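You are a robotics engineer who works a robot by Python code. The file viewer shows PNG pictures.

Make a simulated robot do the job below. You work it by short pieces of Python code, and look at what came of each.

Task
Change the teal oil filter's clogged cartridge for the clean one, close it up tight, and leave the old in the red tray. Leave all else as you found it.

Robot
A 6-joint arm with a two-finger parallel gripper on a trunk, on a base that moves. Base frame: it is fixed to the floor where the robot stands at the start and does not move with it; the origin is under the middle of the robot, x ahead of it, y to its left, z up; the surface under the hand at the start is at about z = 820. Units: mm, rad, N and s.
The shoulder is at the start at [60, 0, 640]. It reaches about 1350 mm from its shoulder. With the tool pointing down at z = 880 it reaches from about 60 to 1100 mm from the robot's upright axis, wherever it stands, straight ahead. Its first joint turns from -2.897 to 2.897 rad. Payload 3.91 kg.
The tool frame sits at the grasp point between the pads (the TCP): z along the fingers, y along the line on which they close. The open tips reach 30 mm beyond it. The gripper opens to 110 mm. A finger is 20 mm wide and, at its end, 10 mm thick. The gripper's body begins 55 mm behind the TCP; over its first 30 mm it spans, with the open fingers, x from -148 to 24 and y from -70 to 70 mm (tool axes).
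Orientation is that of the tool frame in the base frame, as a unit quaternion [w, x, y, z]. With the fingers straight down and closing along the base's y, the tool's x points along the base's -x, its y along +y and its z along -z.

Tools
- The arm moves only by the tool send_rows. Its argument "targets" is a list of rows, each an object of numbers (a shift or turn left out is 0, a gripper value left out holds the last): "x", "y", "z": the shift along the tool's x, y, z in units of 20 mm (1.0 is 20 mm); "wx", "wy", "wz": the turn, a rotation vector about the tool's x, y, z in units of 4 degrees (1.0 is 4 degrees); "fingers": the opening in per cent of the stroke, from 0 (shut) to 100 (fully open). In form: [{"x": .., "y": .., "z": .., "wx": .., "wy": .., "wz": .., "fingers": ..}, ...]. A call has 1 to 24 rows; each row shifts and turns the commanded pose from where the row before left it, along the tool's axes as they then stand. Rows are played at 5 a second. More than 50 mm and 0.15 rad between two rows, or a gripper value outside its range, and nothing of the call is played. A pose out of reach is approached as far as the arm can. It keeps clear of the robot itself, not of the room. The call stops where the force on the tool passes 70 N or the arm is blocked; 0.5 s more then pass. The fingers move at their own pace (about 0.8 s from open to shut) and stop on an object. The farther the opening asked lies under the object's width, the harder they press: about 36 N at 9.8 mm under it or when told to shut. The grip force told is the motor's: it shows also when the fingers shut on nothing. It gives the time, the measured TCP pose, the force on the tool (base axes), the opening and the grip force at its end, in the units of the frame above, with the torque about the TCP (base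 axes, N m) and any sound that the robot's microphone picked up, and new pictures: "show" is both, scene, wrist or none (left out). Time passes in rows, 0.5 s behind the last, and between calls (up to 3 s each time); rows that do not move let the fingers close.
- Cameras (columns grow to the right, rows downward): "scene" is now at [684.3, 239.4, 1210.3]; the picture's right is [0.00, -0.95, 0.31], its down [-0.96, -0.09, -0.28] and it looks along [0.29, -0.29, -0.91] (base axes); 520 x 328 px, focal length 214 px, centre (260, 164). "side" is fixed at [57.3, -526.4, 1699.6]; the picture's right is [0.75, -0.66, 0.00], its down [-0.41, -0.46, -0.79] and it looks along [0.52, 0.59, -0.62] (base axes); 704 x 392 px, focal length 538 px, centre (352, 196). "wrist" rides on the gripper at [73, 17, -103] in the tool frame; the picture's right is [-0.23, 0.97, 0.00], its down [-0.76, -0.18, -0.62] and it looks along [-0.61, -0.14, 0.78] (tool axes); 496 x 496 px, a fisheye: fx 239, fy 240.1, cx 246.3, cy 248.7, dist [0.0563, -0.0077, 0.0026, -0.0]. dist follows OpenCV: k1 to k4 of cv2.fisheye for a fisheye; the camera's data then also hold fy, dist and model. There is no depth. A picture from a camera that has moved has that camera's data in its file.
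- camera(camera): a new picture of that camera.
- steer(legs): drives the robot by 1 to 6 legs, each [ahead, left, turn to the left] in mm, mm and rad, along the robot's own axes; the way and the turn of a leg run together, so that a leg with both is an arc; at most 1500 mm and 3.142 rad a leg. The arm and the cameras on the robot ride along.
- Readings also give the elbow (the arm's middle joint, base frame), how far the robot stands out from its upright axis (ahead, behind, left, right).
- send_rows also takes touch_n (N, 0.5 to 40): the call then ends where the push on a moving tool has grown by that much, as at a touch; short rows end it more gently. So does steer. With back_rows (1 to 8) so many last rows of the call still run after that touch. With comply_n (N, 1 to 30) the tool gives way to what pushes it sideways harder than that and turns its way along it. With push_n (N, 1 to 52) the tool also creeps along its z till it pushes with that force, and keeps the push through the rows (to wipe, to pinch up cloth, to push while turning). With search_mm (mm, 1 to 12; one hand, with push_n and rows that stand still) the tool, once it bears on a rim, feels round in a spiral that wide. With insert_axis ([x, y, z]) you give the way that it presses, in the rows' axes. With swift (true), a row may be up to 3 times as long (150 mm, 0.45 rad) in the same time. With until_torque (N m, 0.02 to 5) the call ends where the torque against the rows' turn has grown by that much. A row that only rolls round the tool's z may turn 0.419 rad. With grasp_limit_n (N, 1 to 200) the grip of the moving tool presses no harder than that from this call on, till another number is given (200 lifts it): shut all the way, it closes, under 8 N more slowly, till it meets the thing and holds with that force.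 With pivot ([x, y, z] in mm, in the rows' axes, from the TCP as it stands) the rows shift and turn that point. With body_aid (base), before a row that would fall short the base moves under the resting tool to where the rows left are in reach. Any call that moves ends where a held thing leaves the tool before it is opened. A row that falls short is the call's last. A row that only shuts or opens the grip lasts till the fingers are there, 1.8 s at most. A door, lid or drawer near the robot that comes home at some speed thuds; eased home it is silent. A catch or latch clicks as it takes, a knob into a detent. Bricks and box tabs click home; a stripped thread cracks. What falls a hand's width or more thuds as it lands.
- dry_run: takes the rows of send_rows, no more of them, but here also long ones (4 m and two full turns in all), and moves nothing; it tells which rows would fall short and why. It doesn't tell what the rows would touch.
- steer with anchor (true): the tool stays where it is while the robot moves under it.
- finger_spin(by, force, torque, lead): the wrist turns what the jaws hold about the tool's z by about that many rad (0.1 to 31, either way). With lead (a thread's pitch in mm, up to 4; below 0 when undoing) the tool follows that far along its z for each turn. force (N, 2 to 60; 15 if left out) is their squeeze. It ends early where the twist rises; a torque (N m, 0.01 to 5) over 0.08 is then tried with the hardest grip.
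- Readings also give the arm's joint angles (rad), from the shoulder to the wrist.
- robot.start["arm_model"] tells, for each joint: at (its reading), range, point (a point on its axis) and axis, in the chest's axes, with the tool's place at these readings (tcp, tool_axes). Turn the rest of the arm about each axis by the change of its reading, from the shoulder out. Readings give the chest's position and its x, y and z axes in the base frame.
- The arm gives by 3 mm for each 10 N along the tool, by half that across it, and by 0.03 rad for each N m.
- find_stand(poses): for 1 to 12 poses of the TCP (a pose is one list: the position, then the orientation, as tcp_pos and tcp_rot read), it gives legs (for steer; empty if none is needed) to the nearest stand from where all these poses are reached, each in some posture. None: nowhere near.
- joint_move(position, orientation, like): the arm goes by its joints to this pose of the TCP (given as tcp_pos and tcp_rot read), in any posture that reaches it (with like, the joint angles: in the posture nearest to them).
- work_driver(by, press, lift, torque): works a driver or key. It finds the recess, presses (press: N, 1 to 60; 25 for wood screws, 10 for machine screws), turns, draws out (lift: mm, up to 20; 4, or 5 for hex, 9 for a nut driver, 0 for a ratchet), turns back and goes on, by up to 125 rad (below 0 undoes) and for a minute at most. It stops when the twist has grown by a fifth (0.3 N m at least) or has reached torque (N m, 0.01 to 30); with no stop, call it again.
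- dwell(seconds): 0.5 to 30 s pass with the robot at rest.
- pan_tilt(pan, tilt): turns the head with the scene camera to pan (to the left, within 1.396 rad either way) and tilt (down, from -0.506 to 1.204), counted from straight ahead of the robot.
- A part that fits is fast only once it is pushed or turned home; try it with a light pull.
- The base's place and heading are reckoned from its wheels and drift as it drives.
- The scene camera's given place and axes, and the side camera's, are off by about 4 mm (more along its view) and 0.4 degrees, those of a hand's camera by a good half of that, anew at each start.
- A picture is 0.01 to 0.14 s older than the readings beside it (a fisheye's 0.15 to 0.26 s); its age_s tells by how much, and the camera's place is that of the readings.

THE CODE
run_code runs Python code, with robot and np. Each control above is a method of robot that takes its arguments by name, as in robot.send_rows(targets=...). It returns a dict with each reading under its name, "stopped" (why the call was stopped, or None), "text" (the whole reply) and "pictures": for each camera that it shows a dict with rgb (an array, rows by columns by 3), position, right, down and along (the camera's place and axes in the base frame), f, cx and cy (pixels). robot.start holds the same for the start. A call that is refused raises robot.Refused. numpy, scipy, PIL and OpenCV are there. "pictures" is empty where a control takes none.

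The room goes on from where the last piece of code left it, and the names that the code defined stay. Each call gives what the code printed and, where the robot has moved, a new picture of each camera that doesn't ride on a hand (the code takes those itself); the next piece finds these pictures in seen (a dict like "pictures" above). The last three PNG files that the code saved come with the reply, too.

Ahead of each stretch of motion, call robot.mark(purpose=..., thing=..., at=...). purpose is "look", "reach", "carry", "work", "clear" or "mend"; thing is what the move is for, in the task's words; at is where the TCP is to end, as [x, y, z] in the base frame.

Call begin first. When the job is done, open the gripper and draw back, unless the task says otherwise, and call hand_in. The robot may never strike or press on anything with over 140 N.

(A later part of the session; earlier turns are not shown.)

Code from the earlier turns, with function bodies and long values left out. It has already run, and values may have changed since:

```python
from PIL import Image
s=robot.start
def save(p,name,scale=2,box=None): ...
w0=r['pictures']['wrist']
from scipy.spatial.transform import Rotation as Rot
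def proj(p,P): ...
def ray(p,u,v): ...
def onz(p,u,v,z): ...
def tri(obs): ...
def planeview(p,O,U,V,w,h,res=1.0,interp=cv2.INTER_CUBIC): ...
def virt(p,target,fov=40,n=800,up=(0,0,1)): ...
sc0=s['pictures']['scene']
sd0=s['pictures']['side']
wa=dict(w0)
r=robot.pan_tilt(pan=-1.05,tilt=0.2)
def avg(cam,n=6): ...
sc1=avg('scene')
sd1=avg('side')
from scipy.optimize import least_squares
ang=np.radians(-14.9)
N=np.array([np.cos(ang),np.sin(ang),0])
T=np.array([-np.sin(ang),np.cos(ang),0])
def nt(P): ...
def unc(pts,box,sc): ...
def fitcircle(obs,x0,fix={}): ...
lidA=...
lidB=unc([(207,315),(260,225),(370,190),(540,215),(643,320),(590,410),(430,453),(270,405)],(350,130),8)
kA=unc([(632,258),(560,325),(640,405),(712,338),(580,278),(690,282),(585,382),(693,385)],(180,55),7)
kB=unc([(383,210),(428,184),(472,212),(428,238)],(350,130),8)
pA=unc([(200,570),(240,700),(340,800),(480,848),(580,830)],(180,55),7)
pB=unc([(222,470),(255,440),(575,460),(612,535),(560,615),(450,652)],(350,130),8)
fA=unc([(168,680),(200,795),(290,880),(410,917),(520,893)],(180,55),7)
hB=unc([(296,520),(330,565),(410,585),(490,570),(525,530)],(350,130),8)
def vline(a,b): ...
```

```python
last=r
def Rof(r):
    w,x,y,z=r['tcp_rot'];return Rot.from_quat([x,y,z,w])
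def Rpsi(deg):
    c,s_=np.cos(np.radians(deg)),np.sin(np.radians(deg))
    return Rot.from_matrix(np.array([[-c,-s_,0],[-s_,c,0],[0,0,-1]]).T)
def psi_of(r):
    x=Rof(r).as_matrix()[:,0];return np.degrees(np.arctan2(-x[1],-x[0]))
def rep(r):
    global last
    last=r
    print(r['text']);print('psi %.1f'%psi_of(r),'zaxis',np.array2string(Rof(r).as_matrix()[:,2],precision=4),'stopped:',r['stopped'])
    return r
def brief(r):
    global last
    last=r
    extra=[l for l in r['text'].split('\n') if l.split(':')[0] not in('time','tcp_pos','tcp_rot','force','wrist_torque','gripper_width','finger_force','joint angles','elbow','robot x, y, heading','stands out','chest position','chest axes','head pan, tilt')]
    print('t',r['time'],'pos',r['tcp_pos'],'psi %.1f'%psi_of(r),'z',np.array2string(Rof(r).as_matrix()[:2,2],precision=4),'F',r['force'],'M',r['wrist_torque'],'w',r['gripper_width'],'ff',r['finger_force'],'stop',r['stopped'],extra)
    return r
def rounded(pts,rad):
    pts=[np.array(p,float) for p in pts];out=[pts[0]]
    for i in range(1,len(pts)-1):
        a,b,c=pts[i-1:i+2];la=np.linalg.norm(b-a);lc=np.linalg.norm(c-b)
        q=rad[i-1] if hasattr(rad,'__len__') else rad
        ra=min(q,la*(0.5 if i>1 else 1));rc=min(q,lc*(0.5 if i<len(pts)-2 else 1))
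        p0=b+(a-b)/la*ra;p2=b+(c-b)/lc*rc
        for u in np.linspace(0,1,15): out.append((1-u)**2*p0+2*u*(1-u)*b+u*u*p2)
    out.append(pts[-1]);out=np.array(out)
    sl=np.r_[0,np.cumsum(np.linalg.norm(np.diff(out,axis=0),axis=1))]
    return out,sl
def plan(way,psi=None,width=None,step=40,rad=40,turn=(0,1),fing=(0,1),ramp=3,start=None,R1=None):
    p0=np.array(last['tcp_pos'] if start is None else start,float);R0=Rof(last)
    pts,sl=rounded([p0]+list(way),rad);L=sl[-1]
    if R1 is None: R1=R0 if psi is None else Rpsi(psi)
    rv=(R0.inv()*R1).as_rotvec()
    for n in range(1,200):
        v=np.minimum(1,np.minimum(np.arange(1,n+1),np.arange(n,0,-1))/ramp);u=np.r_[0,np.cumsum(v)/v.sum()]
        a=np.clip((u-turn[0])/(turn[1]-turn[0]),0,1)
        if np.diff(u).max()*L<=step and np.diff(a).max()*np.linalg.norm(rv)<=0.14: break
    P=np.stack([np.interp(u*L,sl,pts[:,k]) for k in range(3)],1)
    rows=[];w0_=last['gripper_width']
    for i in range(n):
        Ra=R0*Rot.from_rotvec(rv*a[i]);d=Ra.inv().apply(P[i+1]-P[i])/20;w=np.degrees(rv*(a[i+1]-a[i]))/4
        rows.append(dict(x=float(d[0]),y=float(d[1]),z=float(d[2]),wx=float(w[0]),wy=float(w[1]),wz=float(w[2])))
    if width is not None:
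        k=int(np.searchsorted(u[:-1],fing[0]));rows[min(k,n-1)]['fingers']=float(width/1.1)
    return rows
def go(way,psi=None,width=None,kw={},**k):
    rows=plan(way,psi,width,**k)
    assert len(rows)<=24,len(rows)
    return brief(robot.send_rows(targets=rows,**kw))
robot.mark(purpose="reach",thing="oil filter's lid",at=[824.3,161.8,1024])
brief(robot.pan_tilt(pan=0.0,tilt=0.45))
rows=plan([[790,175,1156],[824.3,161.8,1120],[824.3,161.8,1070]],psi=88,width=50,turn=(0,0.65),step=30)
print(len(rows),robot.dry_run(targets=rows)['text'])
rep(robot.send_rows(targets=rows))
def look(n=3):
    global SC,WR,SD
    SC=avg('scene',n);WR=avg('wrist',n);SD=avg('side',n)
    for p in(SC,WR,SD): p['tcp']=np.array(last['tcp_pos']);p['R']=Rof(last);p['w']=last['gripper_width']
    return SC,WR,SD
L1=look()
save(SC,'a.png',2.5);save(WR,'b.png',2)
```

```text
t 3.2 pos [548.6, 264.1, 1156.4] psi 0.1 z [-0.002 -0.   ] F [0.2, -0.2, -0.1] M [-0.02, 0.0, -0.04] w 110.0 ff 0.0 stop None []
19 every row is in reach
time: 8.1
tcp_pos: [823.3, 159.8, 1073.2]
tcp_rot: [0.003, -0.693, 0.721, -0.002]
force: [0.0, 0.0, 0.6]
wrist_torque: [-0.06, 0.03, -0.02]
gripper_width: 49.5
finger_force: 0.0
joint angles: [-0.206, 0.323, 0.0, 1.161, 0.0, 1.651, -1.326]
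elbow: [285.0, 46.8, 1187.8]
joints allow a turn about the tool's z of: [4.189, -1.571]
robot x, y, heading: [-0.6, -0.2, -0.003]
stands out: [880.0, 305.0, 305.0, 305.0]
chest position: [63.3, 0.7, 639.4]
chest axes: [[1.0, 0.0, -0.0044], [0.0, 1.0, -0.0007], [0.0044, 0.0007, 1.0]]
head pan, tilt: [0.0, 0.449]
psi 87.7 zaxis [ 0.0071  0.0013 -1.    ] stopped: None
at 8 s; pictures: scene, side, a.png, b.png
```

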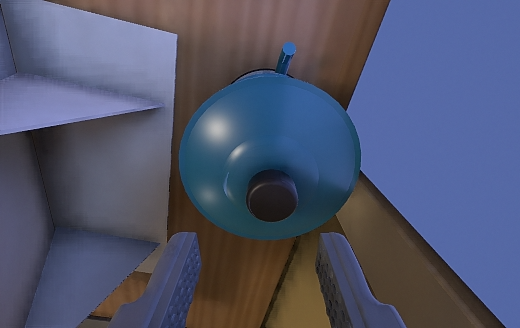

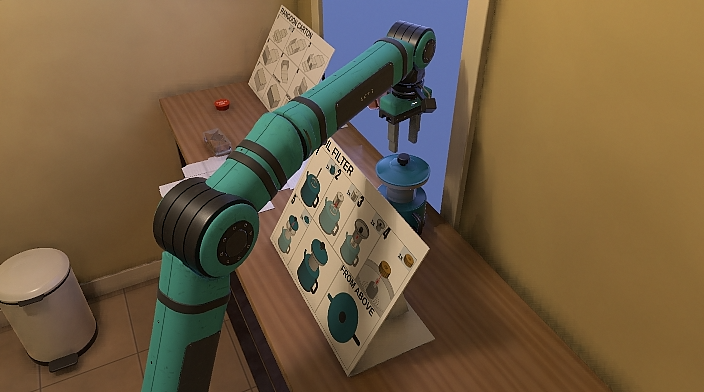

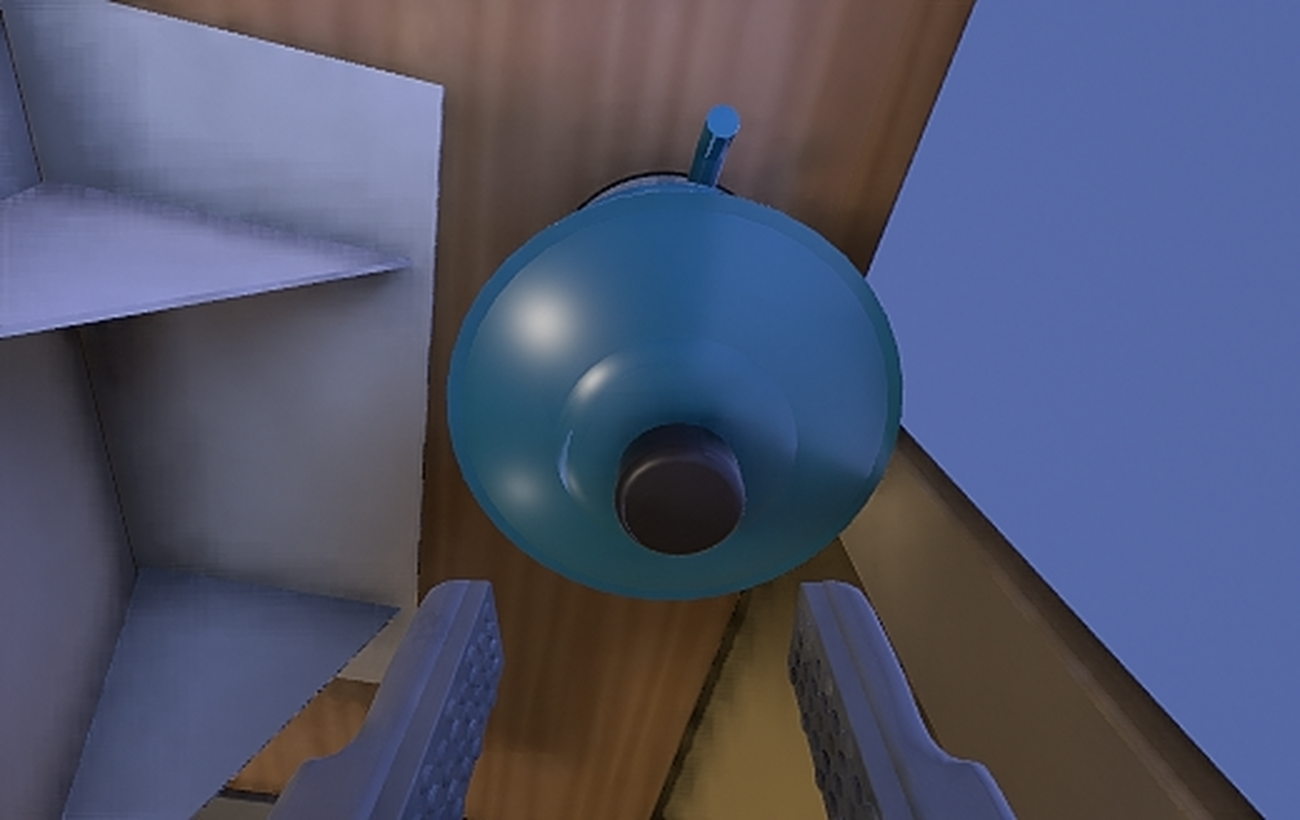

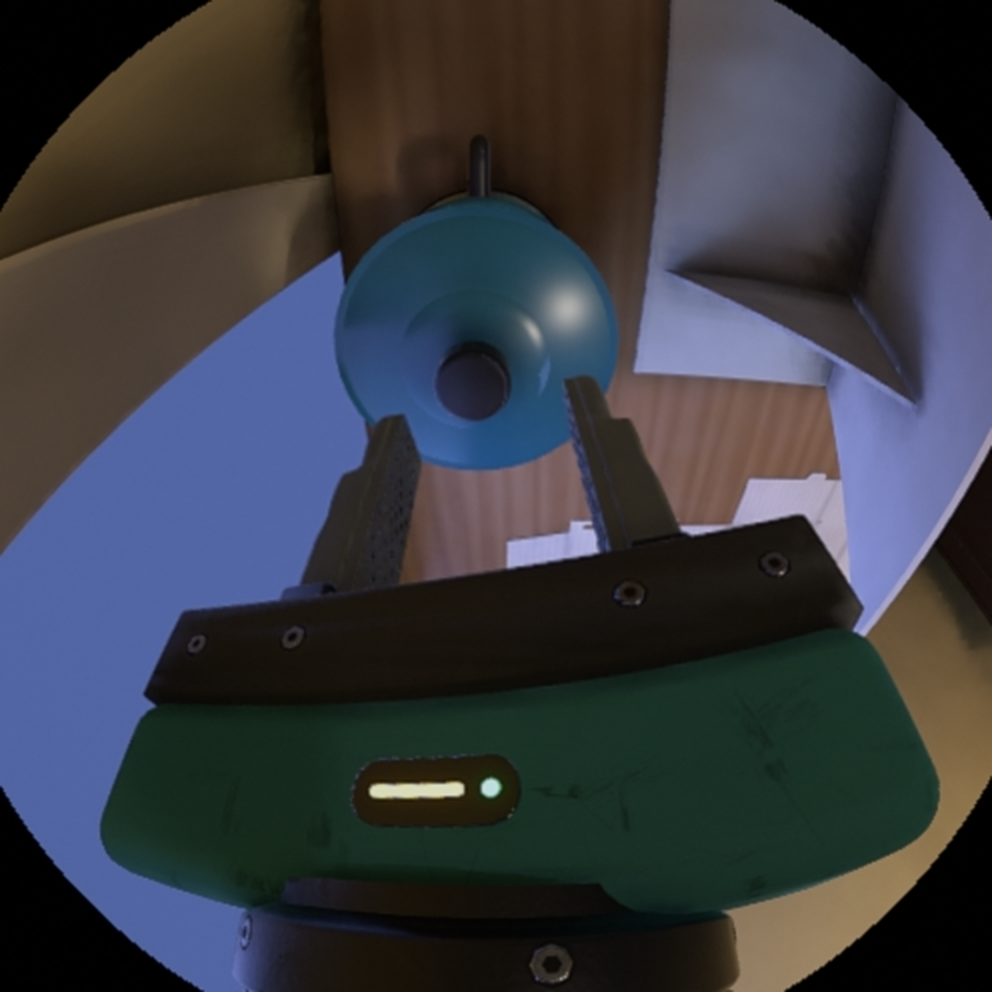

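```python
np.set_printoptions(precision=2,suppress=True)
def totool(p):
    q=dict(p);Ri=p['R'].inv()
    q['position']=Ri.apply(p['position']-p['tcp'])
    for k in('right','down','along'): q[k]=Ri.apply(p[k])
    return q
for p in(SC,WR):
    q=totool(p);print({k:np.array2string(q[k],precision=4) for k in('position','right','down','along')})
from PIL import ImageDraw
def overlay(p,name,box,scale,pts=[],curves=[],gain=1.0,gamma=1.0):
    a=np.clip(255*(p['rgb']/255.*gain)**gamma,0,255).astype(np.uint8)
    im=Image.fromarray(a).crop(box);im=im.resize((int(im.width*scale),int(im.height*scale)),Image.BICUBIC);d=ImageDraw.Draw(im)
    f=lambda P:(proj(p,P)-np.array(box[:2])+0.5)*scale-0.5
    if len(pts):
        for u,v in f(pts): d.ellipse([u-2,v-2,u+2,v+2],fill=(255,0,0))
    for c in curves:
        for u,v in f(c): d.ellipse([u-1,v-1,u+1,v+1],fill=(0,255,0))
    im.save(name)
def circ(x,n=48):
    a=np.linspace(0,2*np.pi,n,endpoint=False);return np.c_[x[0]+x[3]*np.cos(a),x[1]+x[3]*np.sin(a),np.full(n,x[2])]
def tips(p): return p['tcp']+p['R'].apply([[x,y*p['w']/2,z] for x in(-10,10) for y in(-1,1) for z in (30,20,10,0)])
K=[824.1,162.3,1010.1,13.5];LD=[824.9,161.7,973.7,63.9]
overlay(SC,'a.png',(160,150,360,310),6,tips(SC),[circ(K),circ(LD)],gamma=0.7)
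overlay(WR,'b.png',(160,150,320,290),7,tips(WR),[circ(K),circ(LD)],gamma=0.7)
overlay(SD,'c.png',(350,60,460,200),7,tips(SD),[circ(K),circ(LD)],gamma=0.7)
```

```text
{'position': '[-68.0898   0.2399 -35.9968]', 'right': '[-0.002  -1.      0.0031]', 'down': '[ 0.9009 -0.0031 -0.4339]', 'along': '[0.434  0.0019 0.9009]'}
{'position': '[  72.6118   17.3121 -102.5374]', 'right': '[-0.2245  0.9744 -0.0039]', 'down': '[-0.7618 -0.178  -0.6229]', 'along': '[-0.6076 -0.1368  0.7824]'}
at 8 s; pictures: a.png, b.png, c.png
```

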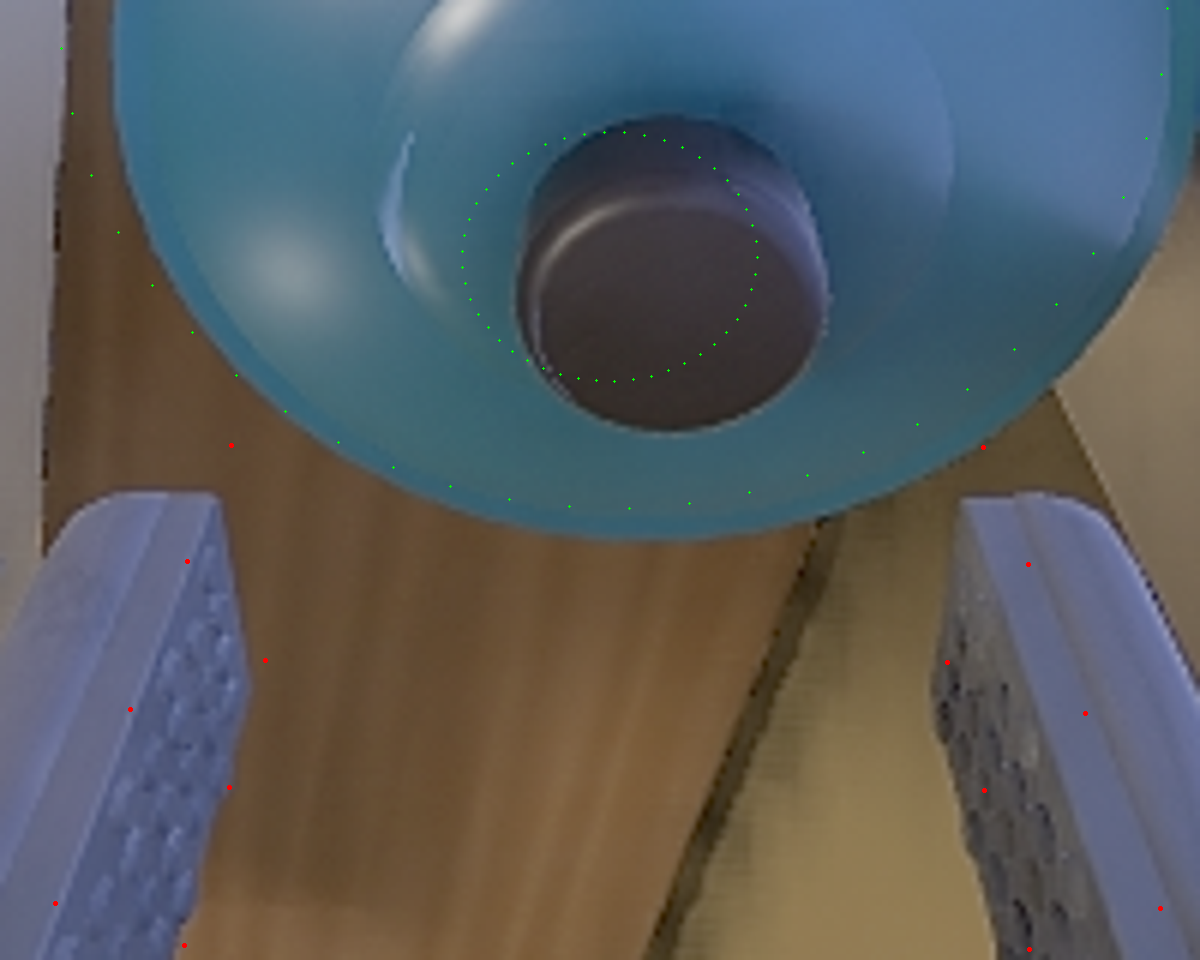

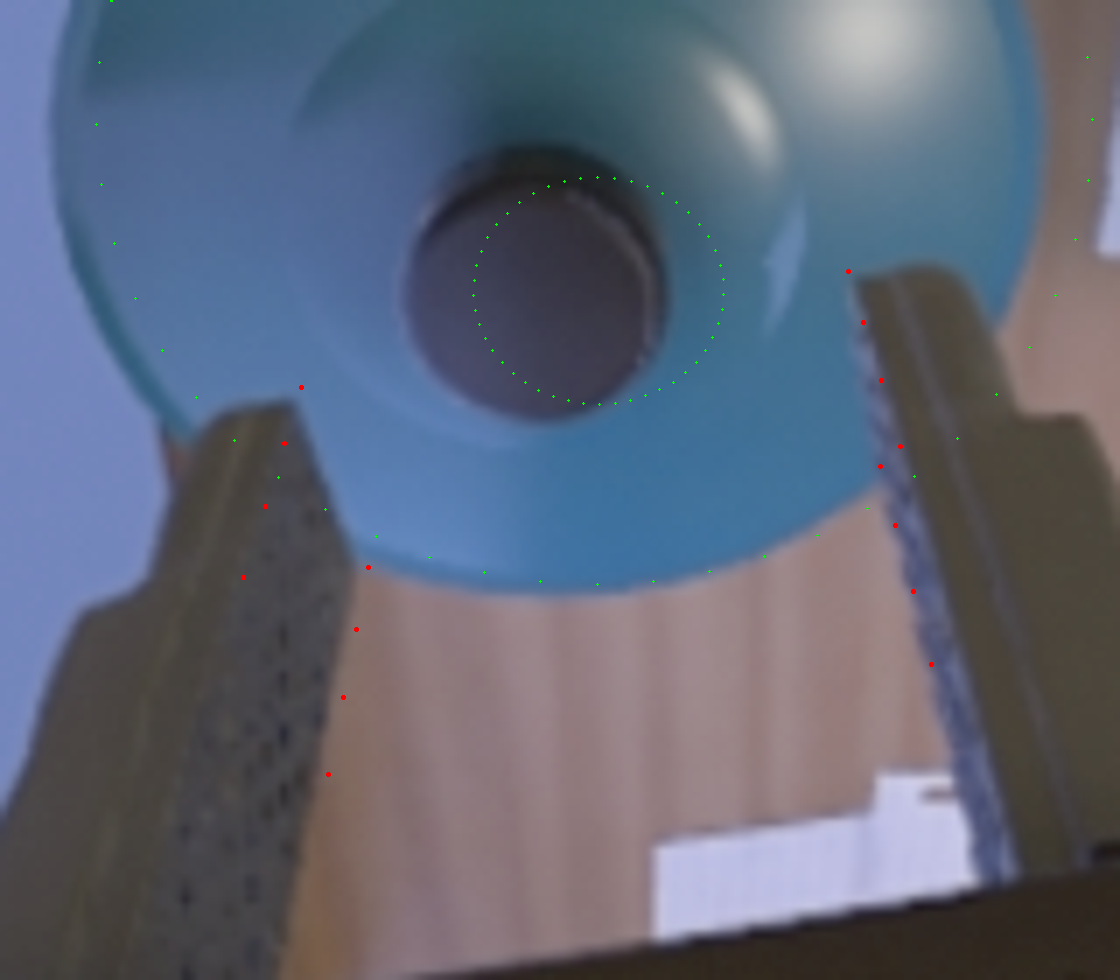

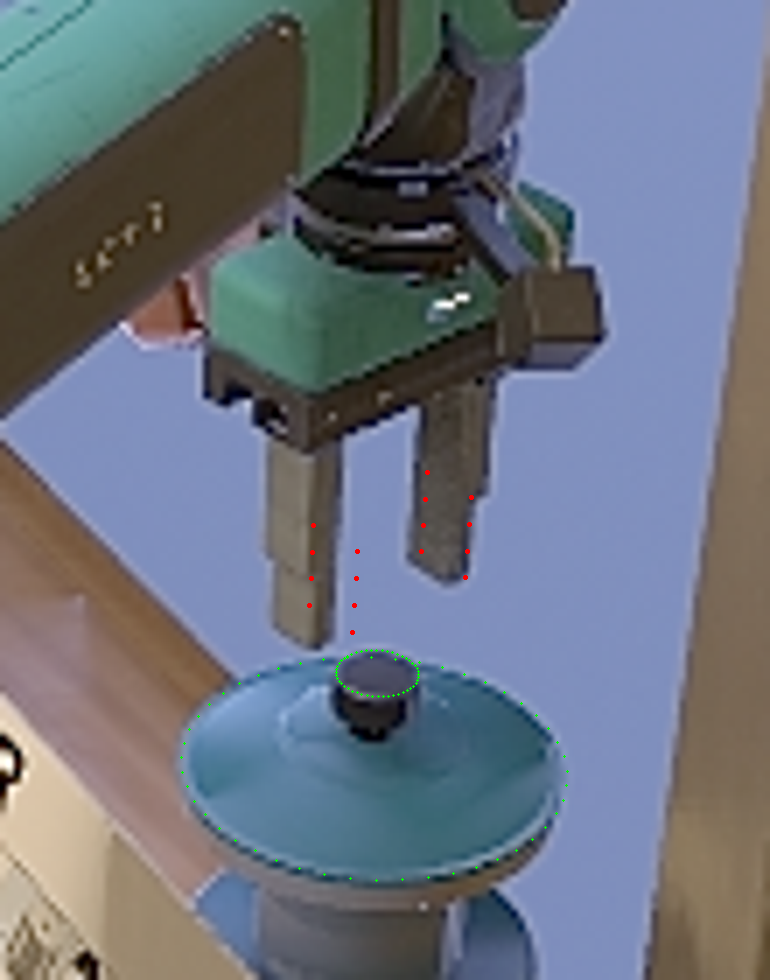

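```python
for p in (w0,wa,sc0,sd0): p['tcp']=np.array(s['tcp_pos']);p['R']=Rof(s);p['w']=110.
overlay(wa,'a.png',(120,165,380,275),5.5,tips(wa),gamma=0.7)
overlay(WR,'b.png',(150,55,350,255),6,gamma=0.7)
overlay(SC,'c.png',(140,20,380,260),5,gamma=0.7)
```

```text
at 8 s; pictures: a.png, b.png, c.png
```

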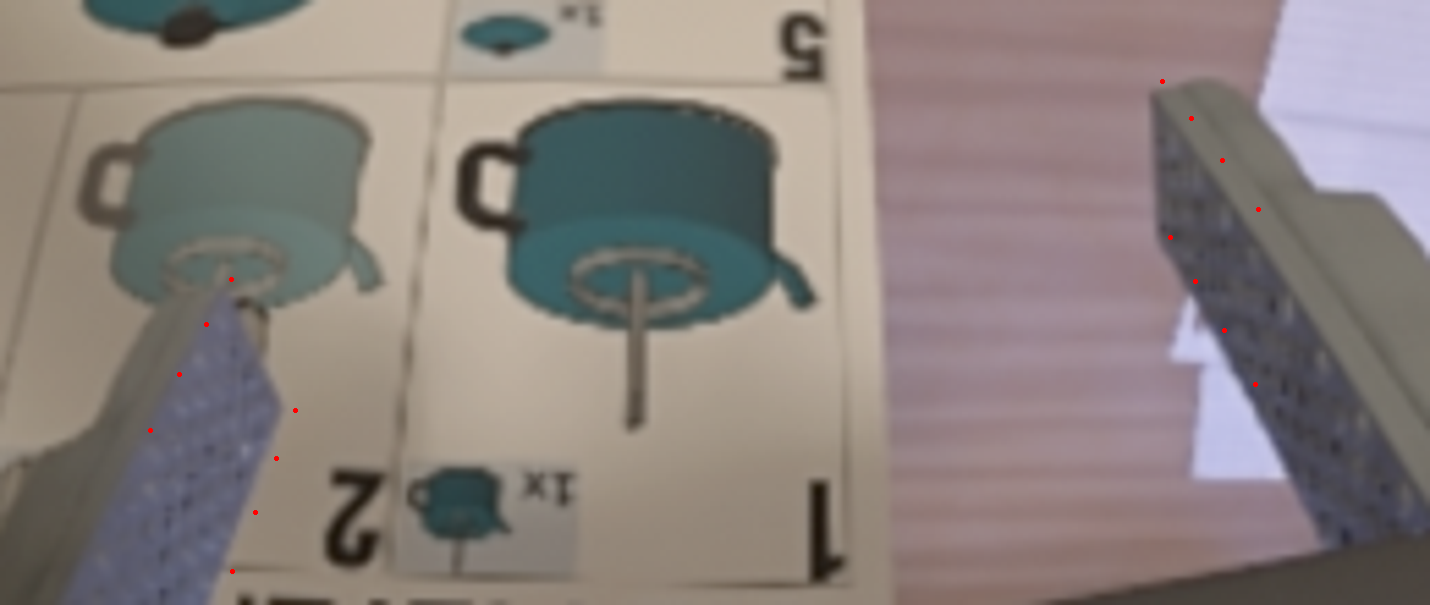

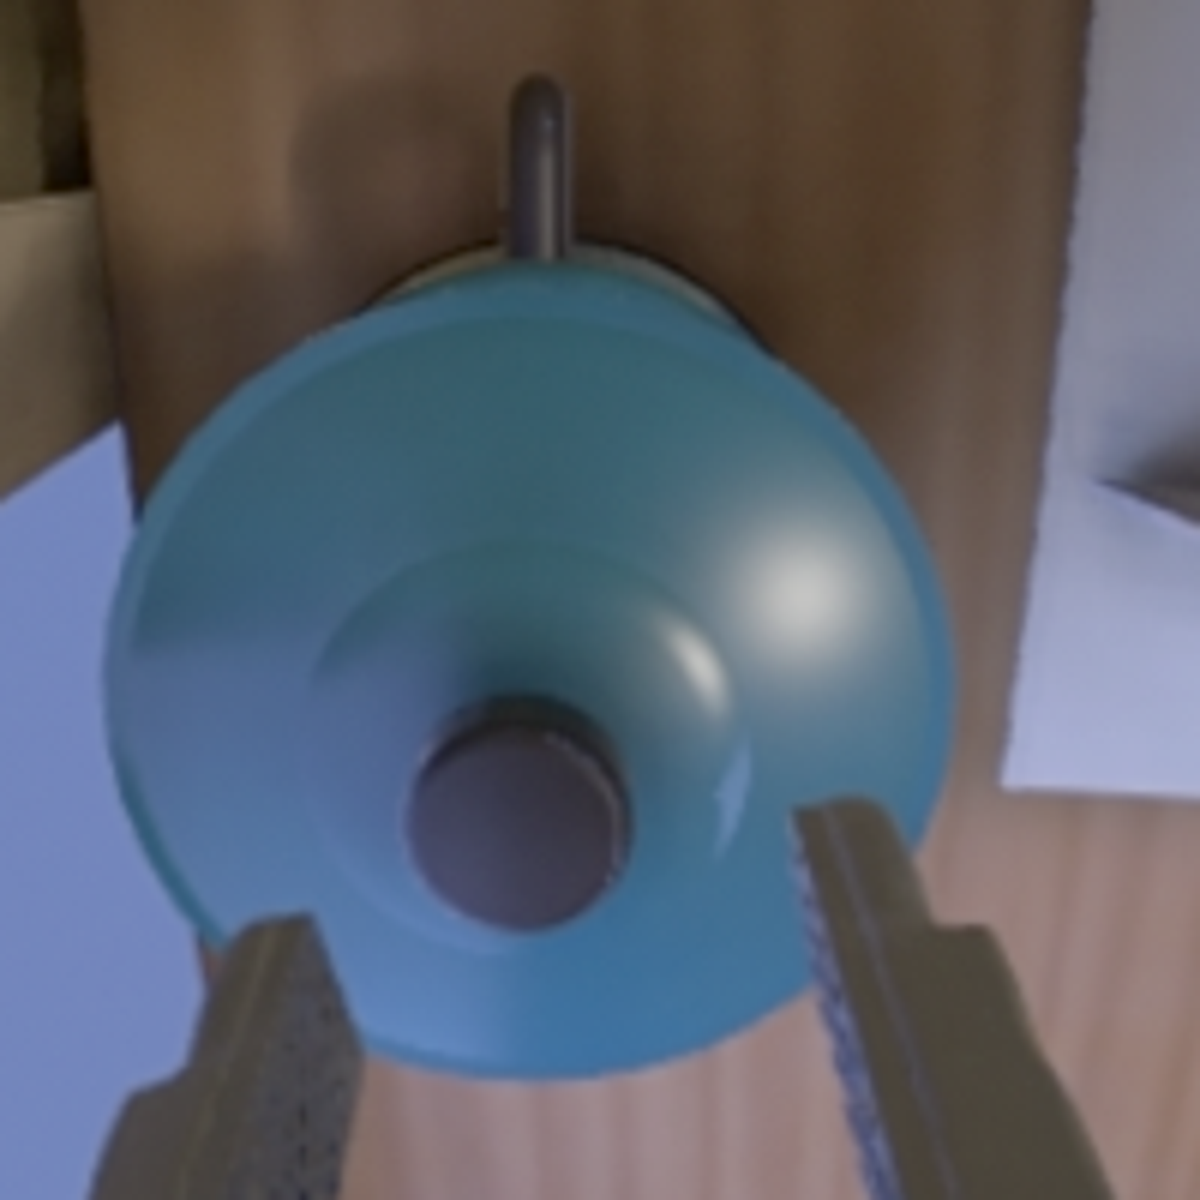

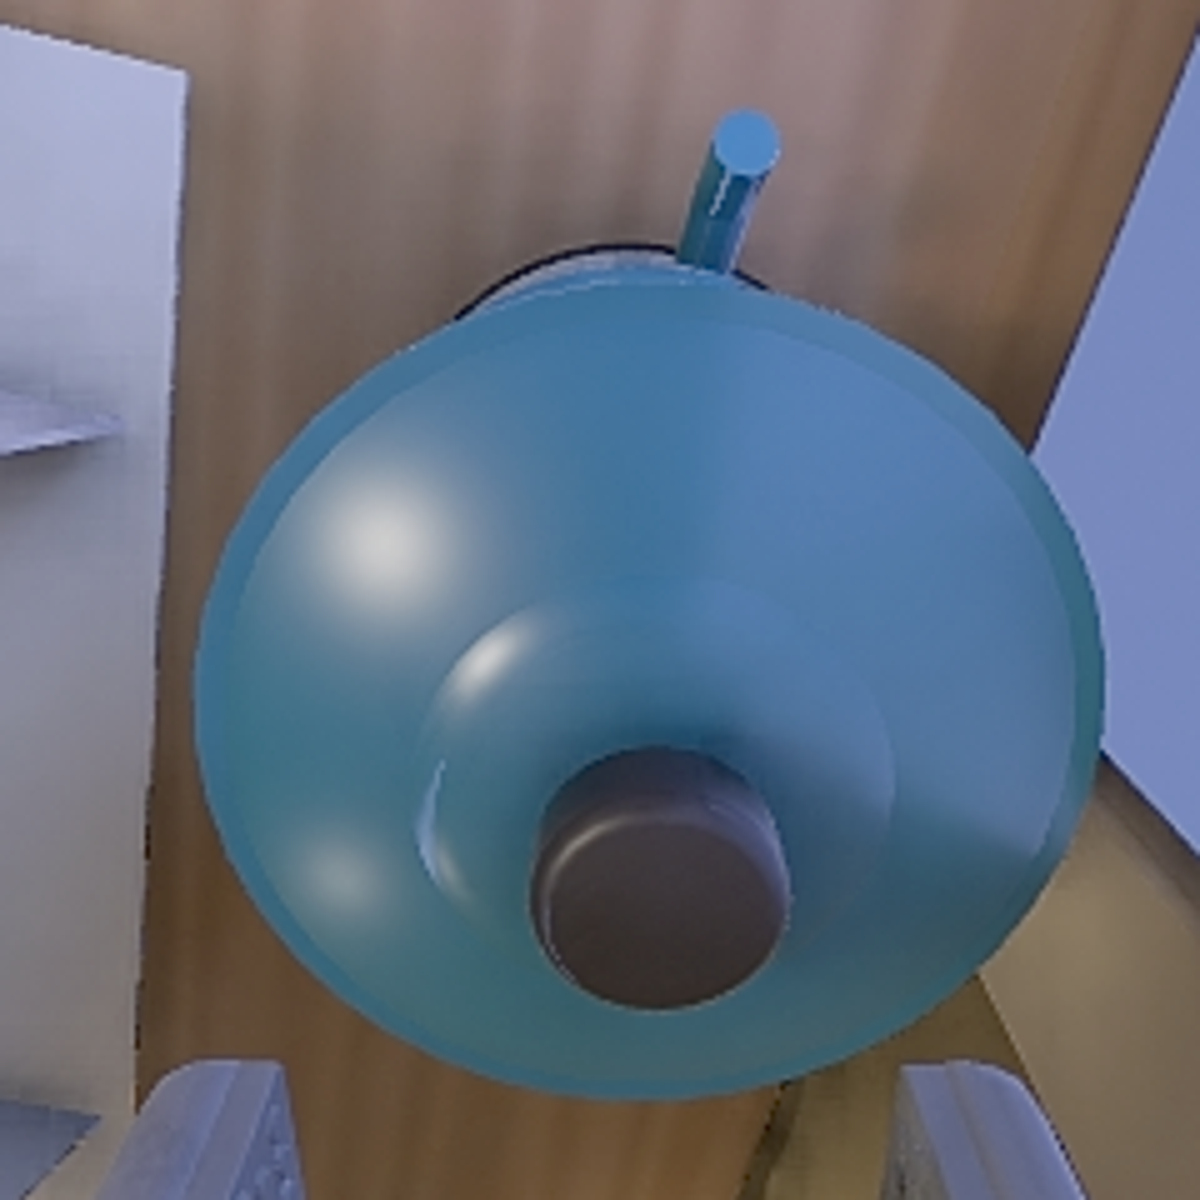

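```python
for p in(sc0,sc1,L1[0]): p['cam']='scene'
for p in(w0,wa,L1[1]): p['cam']='wrist'
for p in(sd0,sd1,L1[2]): p['cam']='side'
CAL={k:np.zeros(6) for k in('scene','wrist','side')}
def cor(p,cal=None):
    c=(cal or CAL)[p['cam']];M=np.c_[p['right'],p['down'],p['along']]
    q=dict(p);q['position']=p['position']+M@c[:3];M2=M@Rot.from_rotvec(c[3:]/1000).as_matrix()
    q['right'],q['down'],q['along']=M2.T;return q
S1,W1,D1=L1
FING=[] # pic, sx, sy, (u,v)
for (sx,sy),uv in zip([(-1,1),(1,1),(-1,-1),(1,-1)],unc([(218,495),(248,683),(962,498),(932,686)],(160,150),6)): FING.append((S1,sx,sy,uv))
for (sx,sy),uv in zip([(1,-1),(-1,-1),(1,1)],unc([(295,402),(354,560),(849,281)],(160,150),7)): FING.append((W1,sx,sy,uv))
for (sx,sy),uv in zip([(1,-1),(-1,-1),(1,1),(-1,1)],unc([(222,287),(282,403),(1150,93),(1159,236)],(120,165),5.5)): FING.append((wa,sx,sy,uv))
for (sx,sy),uv in zip([(1,-1),(-1,-1)],unc([(448,584),(408,562)],(350,60),7)): FING.append((D1,sx,sy,uv))
CIRC={'lid':([828,160,974,64],[(sc0,lidA,1.0),(sd1,lidB,1.5),
 (S1,unc([(194,690),(235,870),(360,1022),(640,1102),(900,1032),(1060,870),(1106,690),(1040,470),(880,335),(410,350),(260,485)],(140,20),5),0.5),
 (W1,unc([(102,670),(135,830),(200,935),(380,1055),(545,1080),(780,1005),(925,840),(957,680),(905,495),(780,360),(345,322),(200,432),(135,535)],(150,55),6),0.5)]),
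 'knob':([828,160,1010,14],[(S1,unc([(516,305),(535,372),(590,418),(668,433),(760,410),(812,360),(829,305)],(160,150),6),0.4),
 (W1,unc([(404,300),(425,365),(480,410),(540,422),(610,402),(655,355),(668,300)],(160,150),7),0.4)]),
 'foot':([828,160,823,64],[(sc0,fA,1.0),(S1,unc([(458,316),(540,262),(630,242),(765,287)],(140,20),5),1.0),(W1,unc([(360,312),(440,257),(640,252),(700,283),(765,348)],(150,55),6),1.0)])}
PTS={'plate':([770,225,824],[(S1,unc([(188,72)],(140,20),5)[0],0.5),(W1,unc([(1001,787)],(150,55),6)[0],0.5),(sc0,unc([(438,507)],(0,0),2.5)[0],0.7)]),
 'spout':([850,240,915],[(S1,unc([(746,143)],(140,20),5)[0],0.5),(sc0,unc([(124,461)],(180,55),7)[0],0.5)]),
 'TL':([687,276,1079],[(sc0,unc([(288,553)],(0,0),2.5)[0],1.5),(sd0,unc([(320,55)],(260,120),5)[0],1.)]),
 'BL':([544,314,822],[(wa,unc([(547,238)],(0,0),2)[0],1),(sd0,unc([(49,595)],(260,120),5)[0],1.)]),
 'BR':([436,-90,824],[(wa,unc([(126,266)],(0,0),2)[0],1),(sd0,unc([(441,1280)],(260,120),5)[0],1.),(sc1,unc([(405,539)],(0,0),2.5)[0],1.)]),
 'TR':([581,-127,1082],[(wa,unc([(11,555)],(0,0),2)[0],1),(sd0,unc([(845,642)],(260,120),5)[0],1.),(sc1,unc([(595,433)],(200,105),8)[0],1.)])}
def bundle(verbose=True):
    cams=list(CAL);x0=np.r_[np.concatenate([CAL[c] for c in cams]),9,30,np.concatenate([v[0] for v in CIRC.values()]),np.concatenate([v[0] for v in PTS.values()])]
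    def un(x):
        cal={c:x[6*i:6*i+6] for i,c in enumerate(cams)};k=20;C={};P={}
        for n in CIRC: C[n]=x[k:k+4];k+=4
        for n in PTS: P[n]=x[k:k+3];k+=3
        return cal,x[18],x[19],C,P
    def res(x,det=False):
        cal,h,zt,C,P=un(x);o={}
        o['prior']=np.r_[cal['scene']/[3,3,5,6,6,6],cal['side']/[3,3,5,6,6,6],cal['wrist']/[2,2,3,4,4,4],(zt-30)/0.5]
        o['fing']=np.concatenate([(proj(cor(p,cal),p['tcp']+p['R'].apply([sx*h,sy*p['w']/2,zt]))[0]-uv)/0.5 for p,sx,sy,uv in FING])
        for n,(_,obs) in CIRC.items():
            c=C[n];e=[]
            for p,pts,sg in obs:
                q=cor(p,cal)
                for u,v in pts:
                    X=onz(q,u,v,c[2]);e.append((np.hypot(*(X[:2]-c[:2]))-c[3])*q['f']/np.linalg.norm(X-q['position'])/sg)
            o[n]=np.array(e)
        for n,(_,obs) in PTS.items(): o[n]=np.concatenate([(proj(cor(p,cal),P[n])[0]-uv)/sg for p,uv,sg in obs])
        return o if det else np.concatenate(list(o.values()))
    q=least_squares(res,x0,loss='soft_l1',f_scale=1.5);cal,h,zt,C,P=un(q.x)
    if verbose:
        print(cal,h,zt);print(C);print(P)
        for k,v in res(q.x,True).items(): print(k,'rms %.2f max %.2f'%(np.sqrt((v**2).mean()),np.abs(v).max()))
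    return cal,C,P
cal,C,P=bundle()
CAL.update(cal)
overlay(cor(S1),'a.png',(140,20,380,280),4,tips(S1),[circ(c) for c in C.values()],gamma=0.7)
overlay(cor(W1),'b.png',(150,55,350,275),5,tips(W1),[circ(c) for c in C.values()],gamma=0.7)
k=C['knob']
print('knob bottom',fitcircle([(cor(S1),unc([(660,115),(580,140),(750,140)],(160,150),6))],k,{0:k[0],1:k[1],3:k[3]}))
overlay(cor(D1),'c.png',(350,120,460,240),8,tips(D1),[circ(c) for c in C.values()]+[circ([k[0],k[1],990,7])],gamma=0.7)
```

```text
{'scene': array([ 1.19, -2.31, -1.54,  8.65, -2.92, -0.28]), 'wrist': array([ 1.16, -0.28,  0.26,  0.52, -1.76, -5.88]), 'side': array([ 1.04, -0.62,  1.64,  1.77,  3.68, -1.81])} 8.995050512495109 30.116150115919098
{'lid': array([830.68, 160.82, 976.04,  63.15]), 'knob': array([ 830.47,  161.12, 1011.07,   14.37]), 'foot': array([831.71, 161.43, 825.32,  63.55])}
{'plate': array([732.78, 264.96, 820.5 ]), 'spout': array([852.73, 241.6 , 896.51]), 'TL': array([ 691.27,  275.34, 1081.76]), 'BL': array([544.48, 312.52, 824.24]), 'BR': array([438.08, -92.88, 827.15]), 'TR': array([ 583.27, -129.38, 1084.98])}
prior rms 0.60 max 1.47
fing rms 1.31 max 3.10
lid rms 0.87 max 2.01
knob rms 0.75 max 1.58
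foot rms 0.25 max 0.44
plate rms 0.52 max 0.87
spout rms 0.06 max 0.10
TL rms 0.13 max 0.25
BL rms 0.03 max 0.05
BR rms 0.45 max 0.73
TR rms 0.45 max 0.83
knob bottom (array([830.47, 161.12, 999.39,  14.37]), np.float64(0.16224073019187202))
at 8 s; pictures: a.png, b.png, c.png
```

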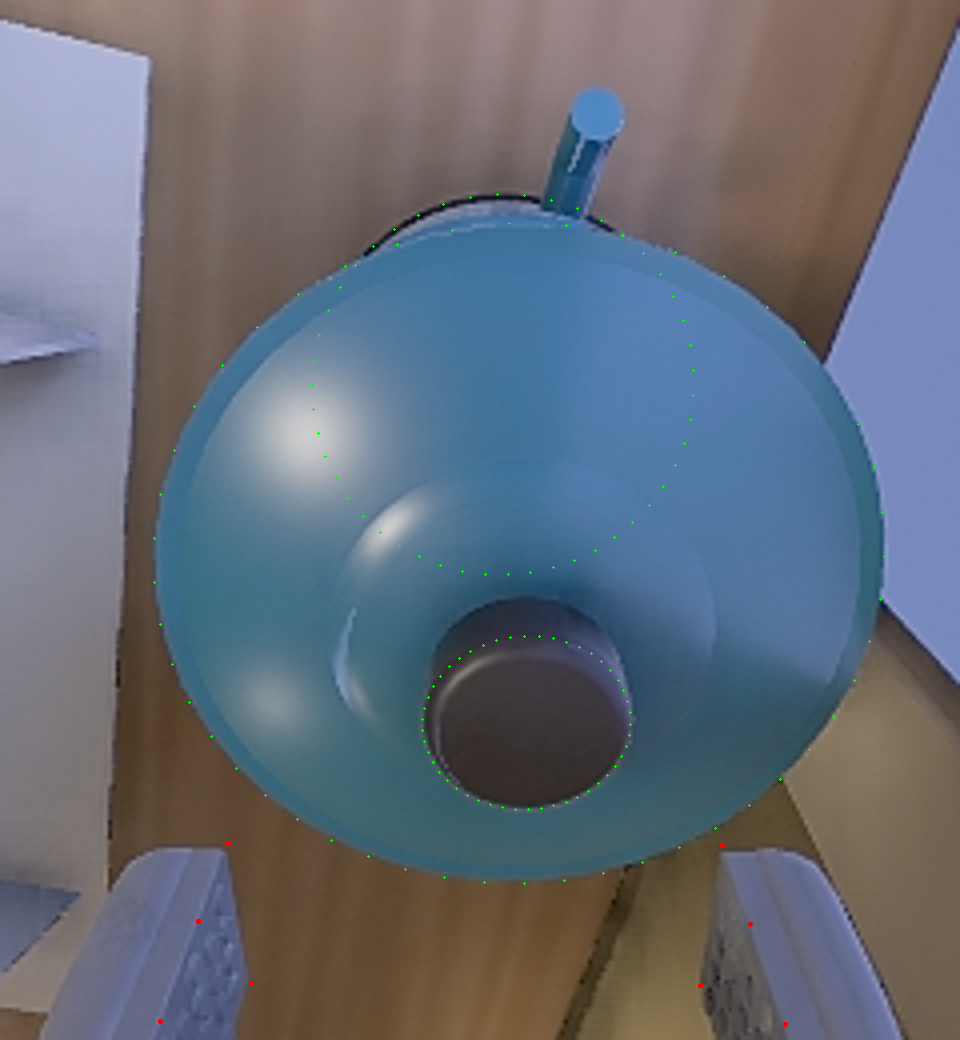

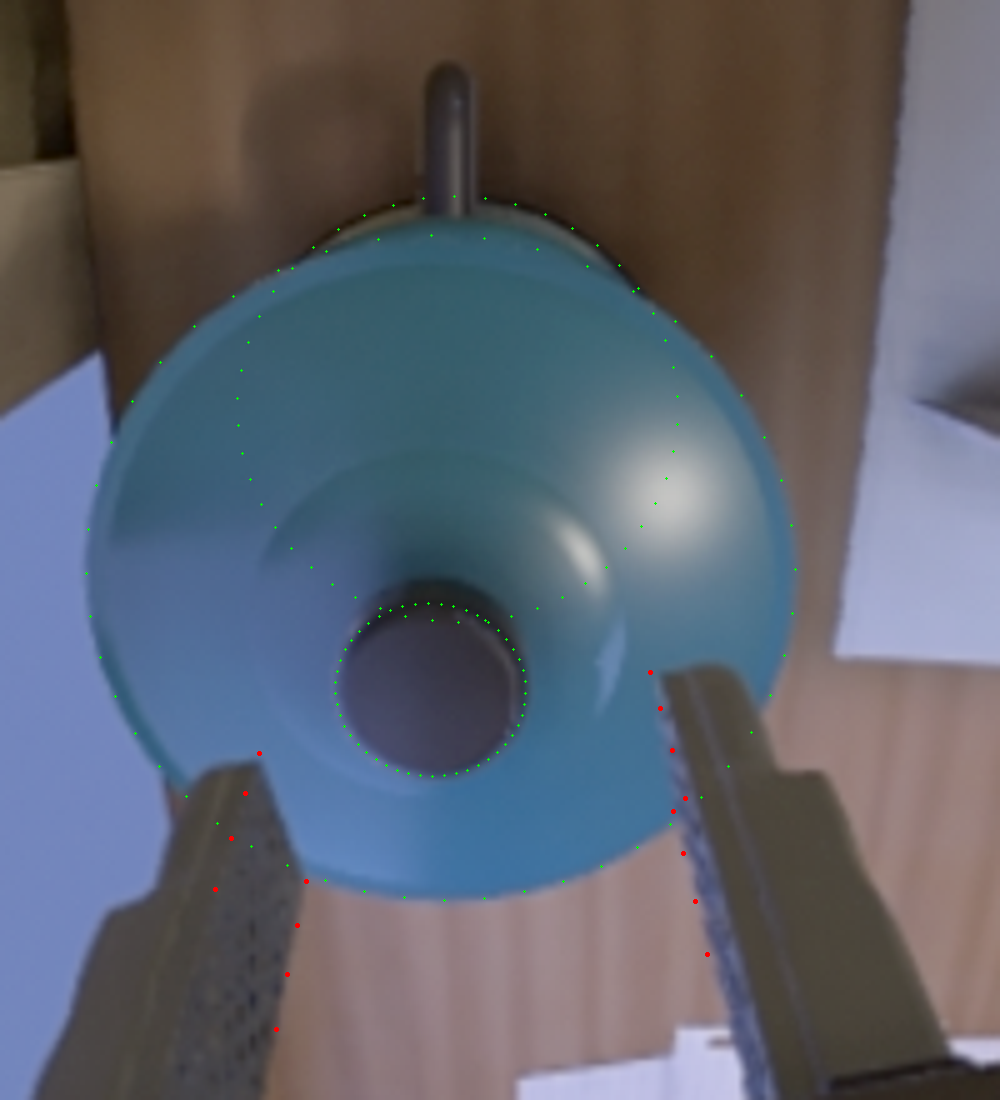

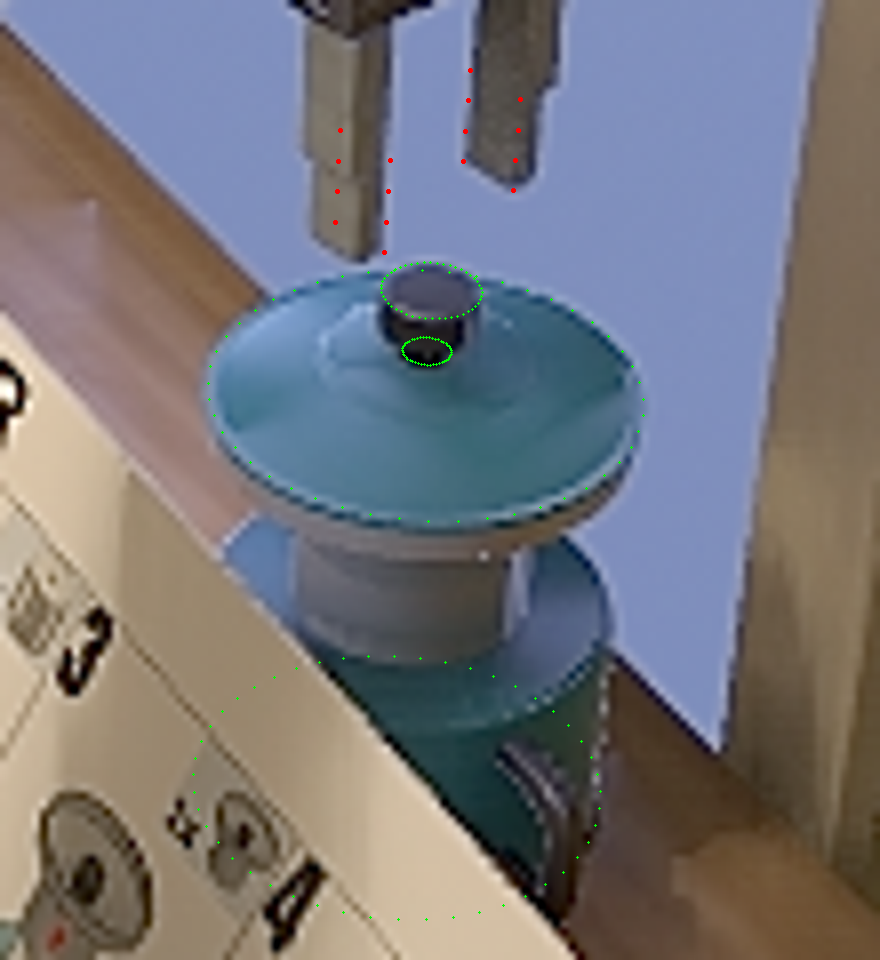

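```python
robot.mark(purpose="reach",thing="oil filter's lid",at=[830.5,161.1,1025.5])
go([[830.5,161.1,1048],[830.5,161.1,1025.5]],psi=88,step=14,rad=15,ramp=2)
def look(n=3):
    global SC,WR,SD
    SC=avg('scene',n);WR=avg('wrist',n);SD=avg('side',n)
    for p,c in zip((SC,WR,SD),('scene','wrist','side')): p['tcp']=np.array(last['tcp_pos']);p['R']=Rof(last);p['w']=last['gripper_width'];p['cam']=c
    return SC,WR,SD
L2=look()
print(totool(SC)['position'],totool(WR)['position'])
overlay(cor(SC),'a.png',(0,0,520,328),2.5,tips(SC),[circ(c) for c in C.values()],gamma=0.7)
overlay(cor(WR),'b.png',(100,70,380,330),4,tips(WR),[circ(c) for c in C.values()],gamma=0.7)
```

```text
t 9.6 pos [830.1, 160.7, 1025.3] psi 87.9 z [-0.0113  0.0002] F [-0.6, 0.2, -0.3] M [0.01, -0.02, 0.04] w 49.5 ff 0.0 stop None ["joints allow a turn about the tool's z of: [4.189, -1.571]"]
[-68.44   0.43 -36.71] [  71.99   17.93 -102.39]
at 10 s; pictures: scene, side, a.png, b.png
```

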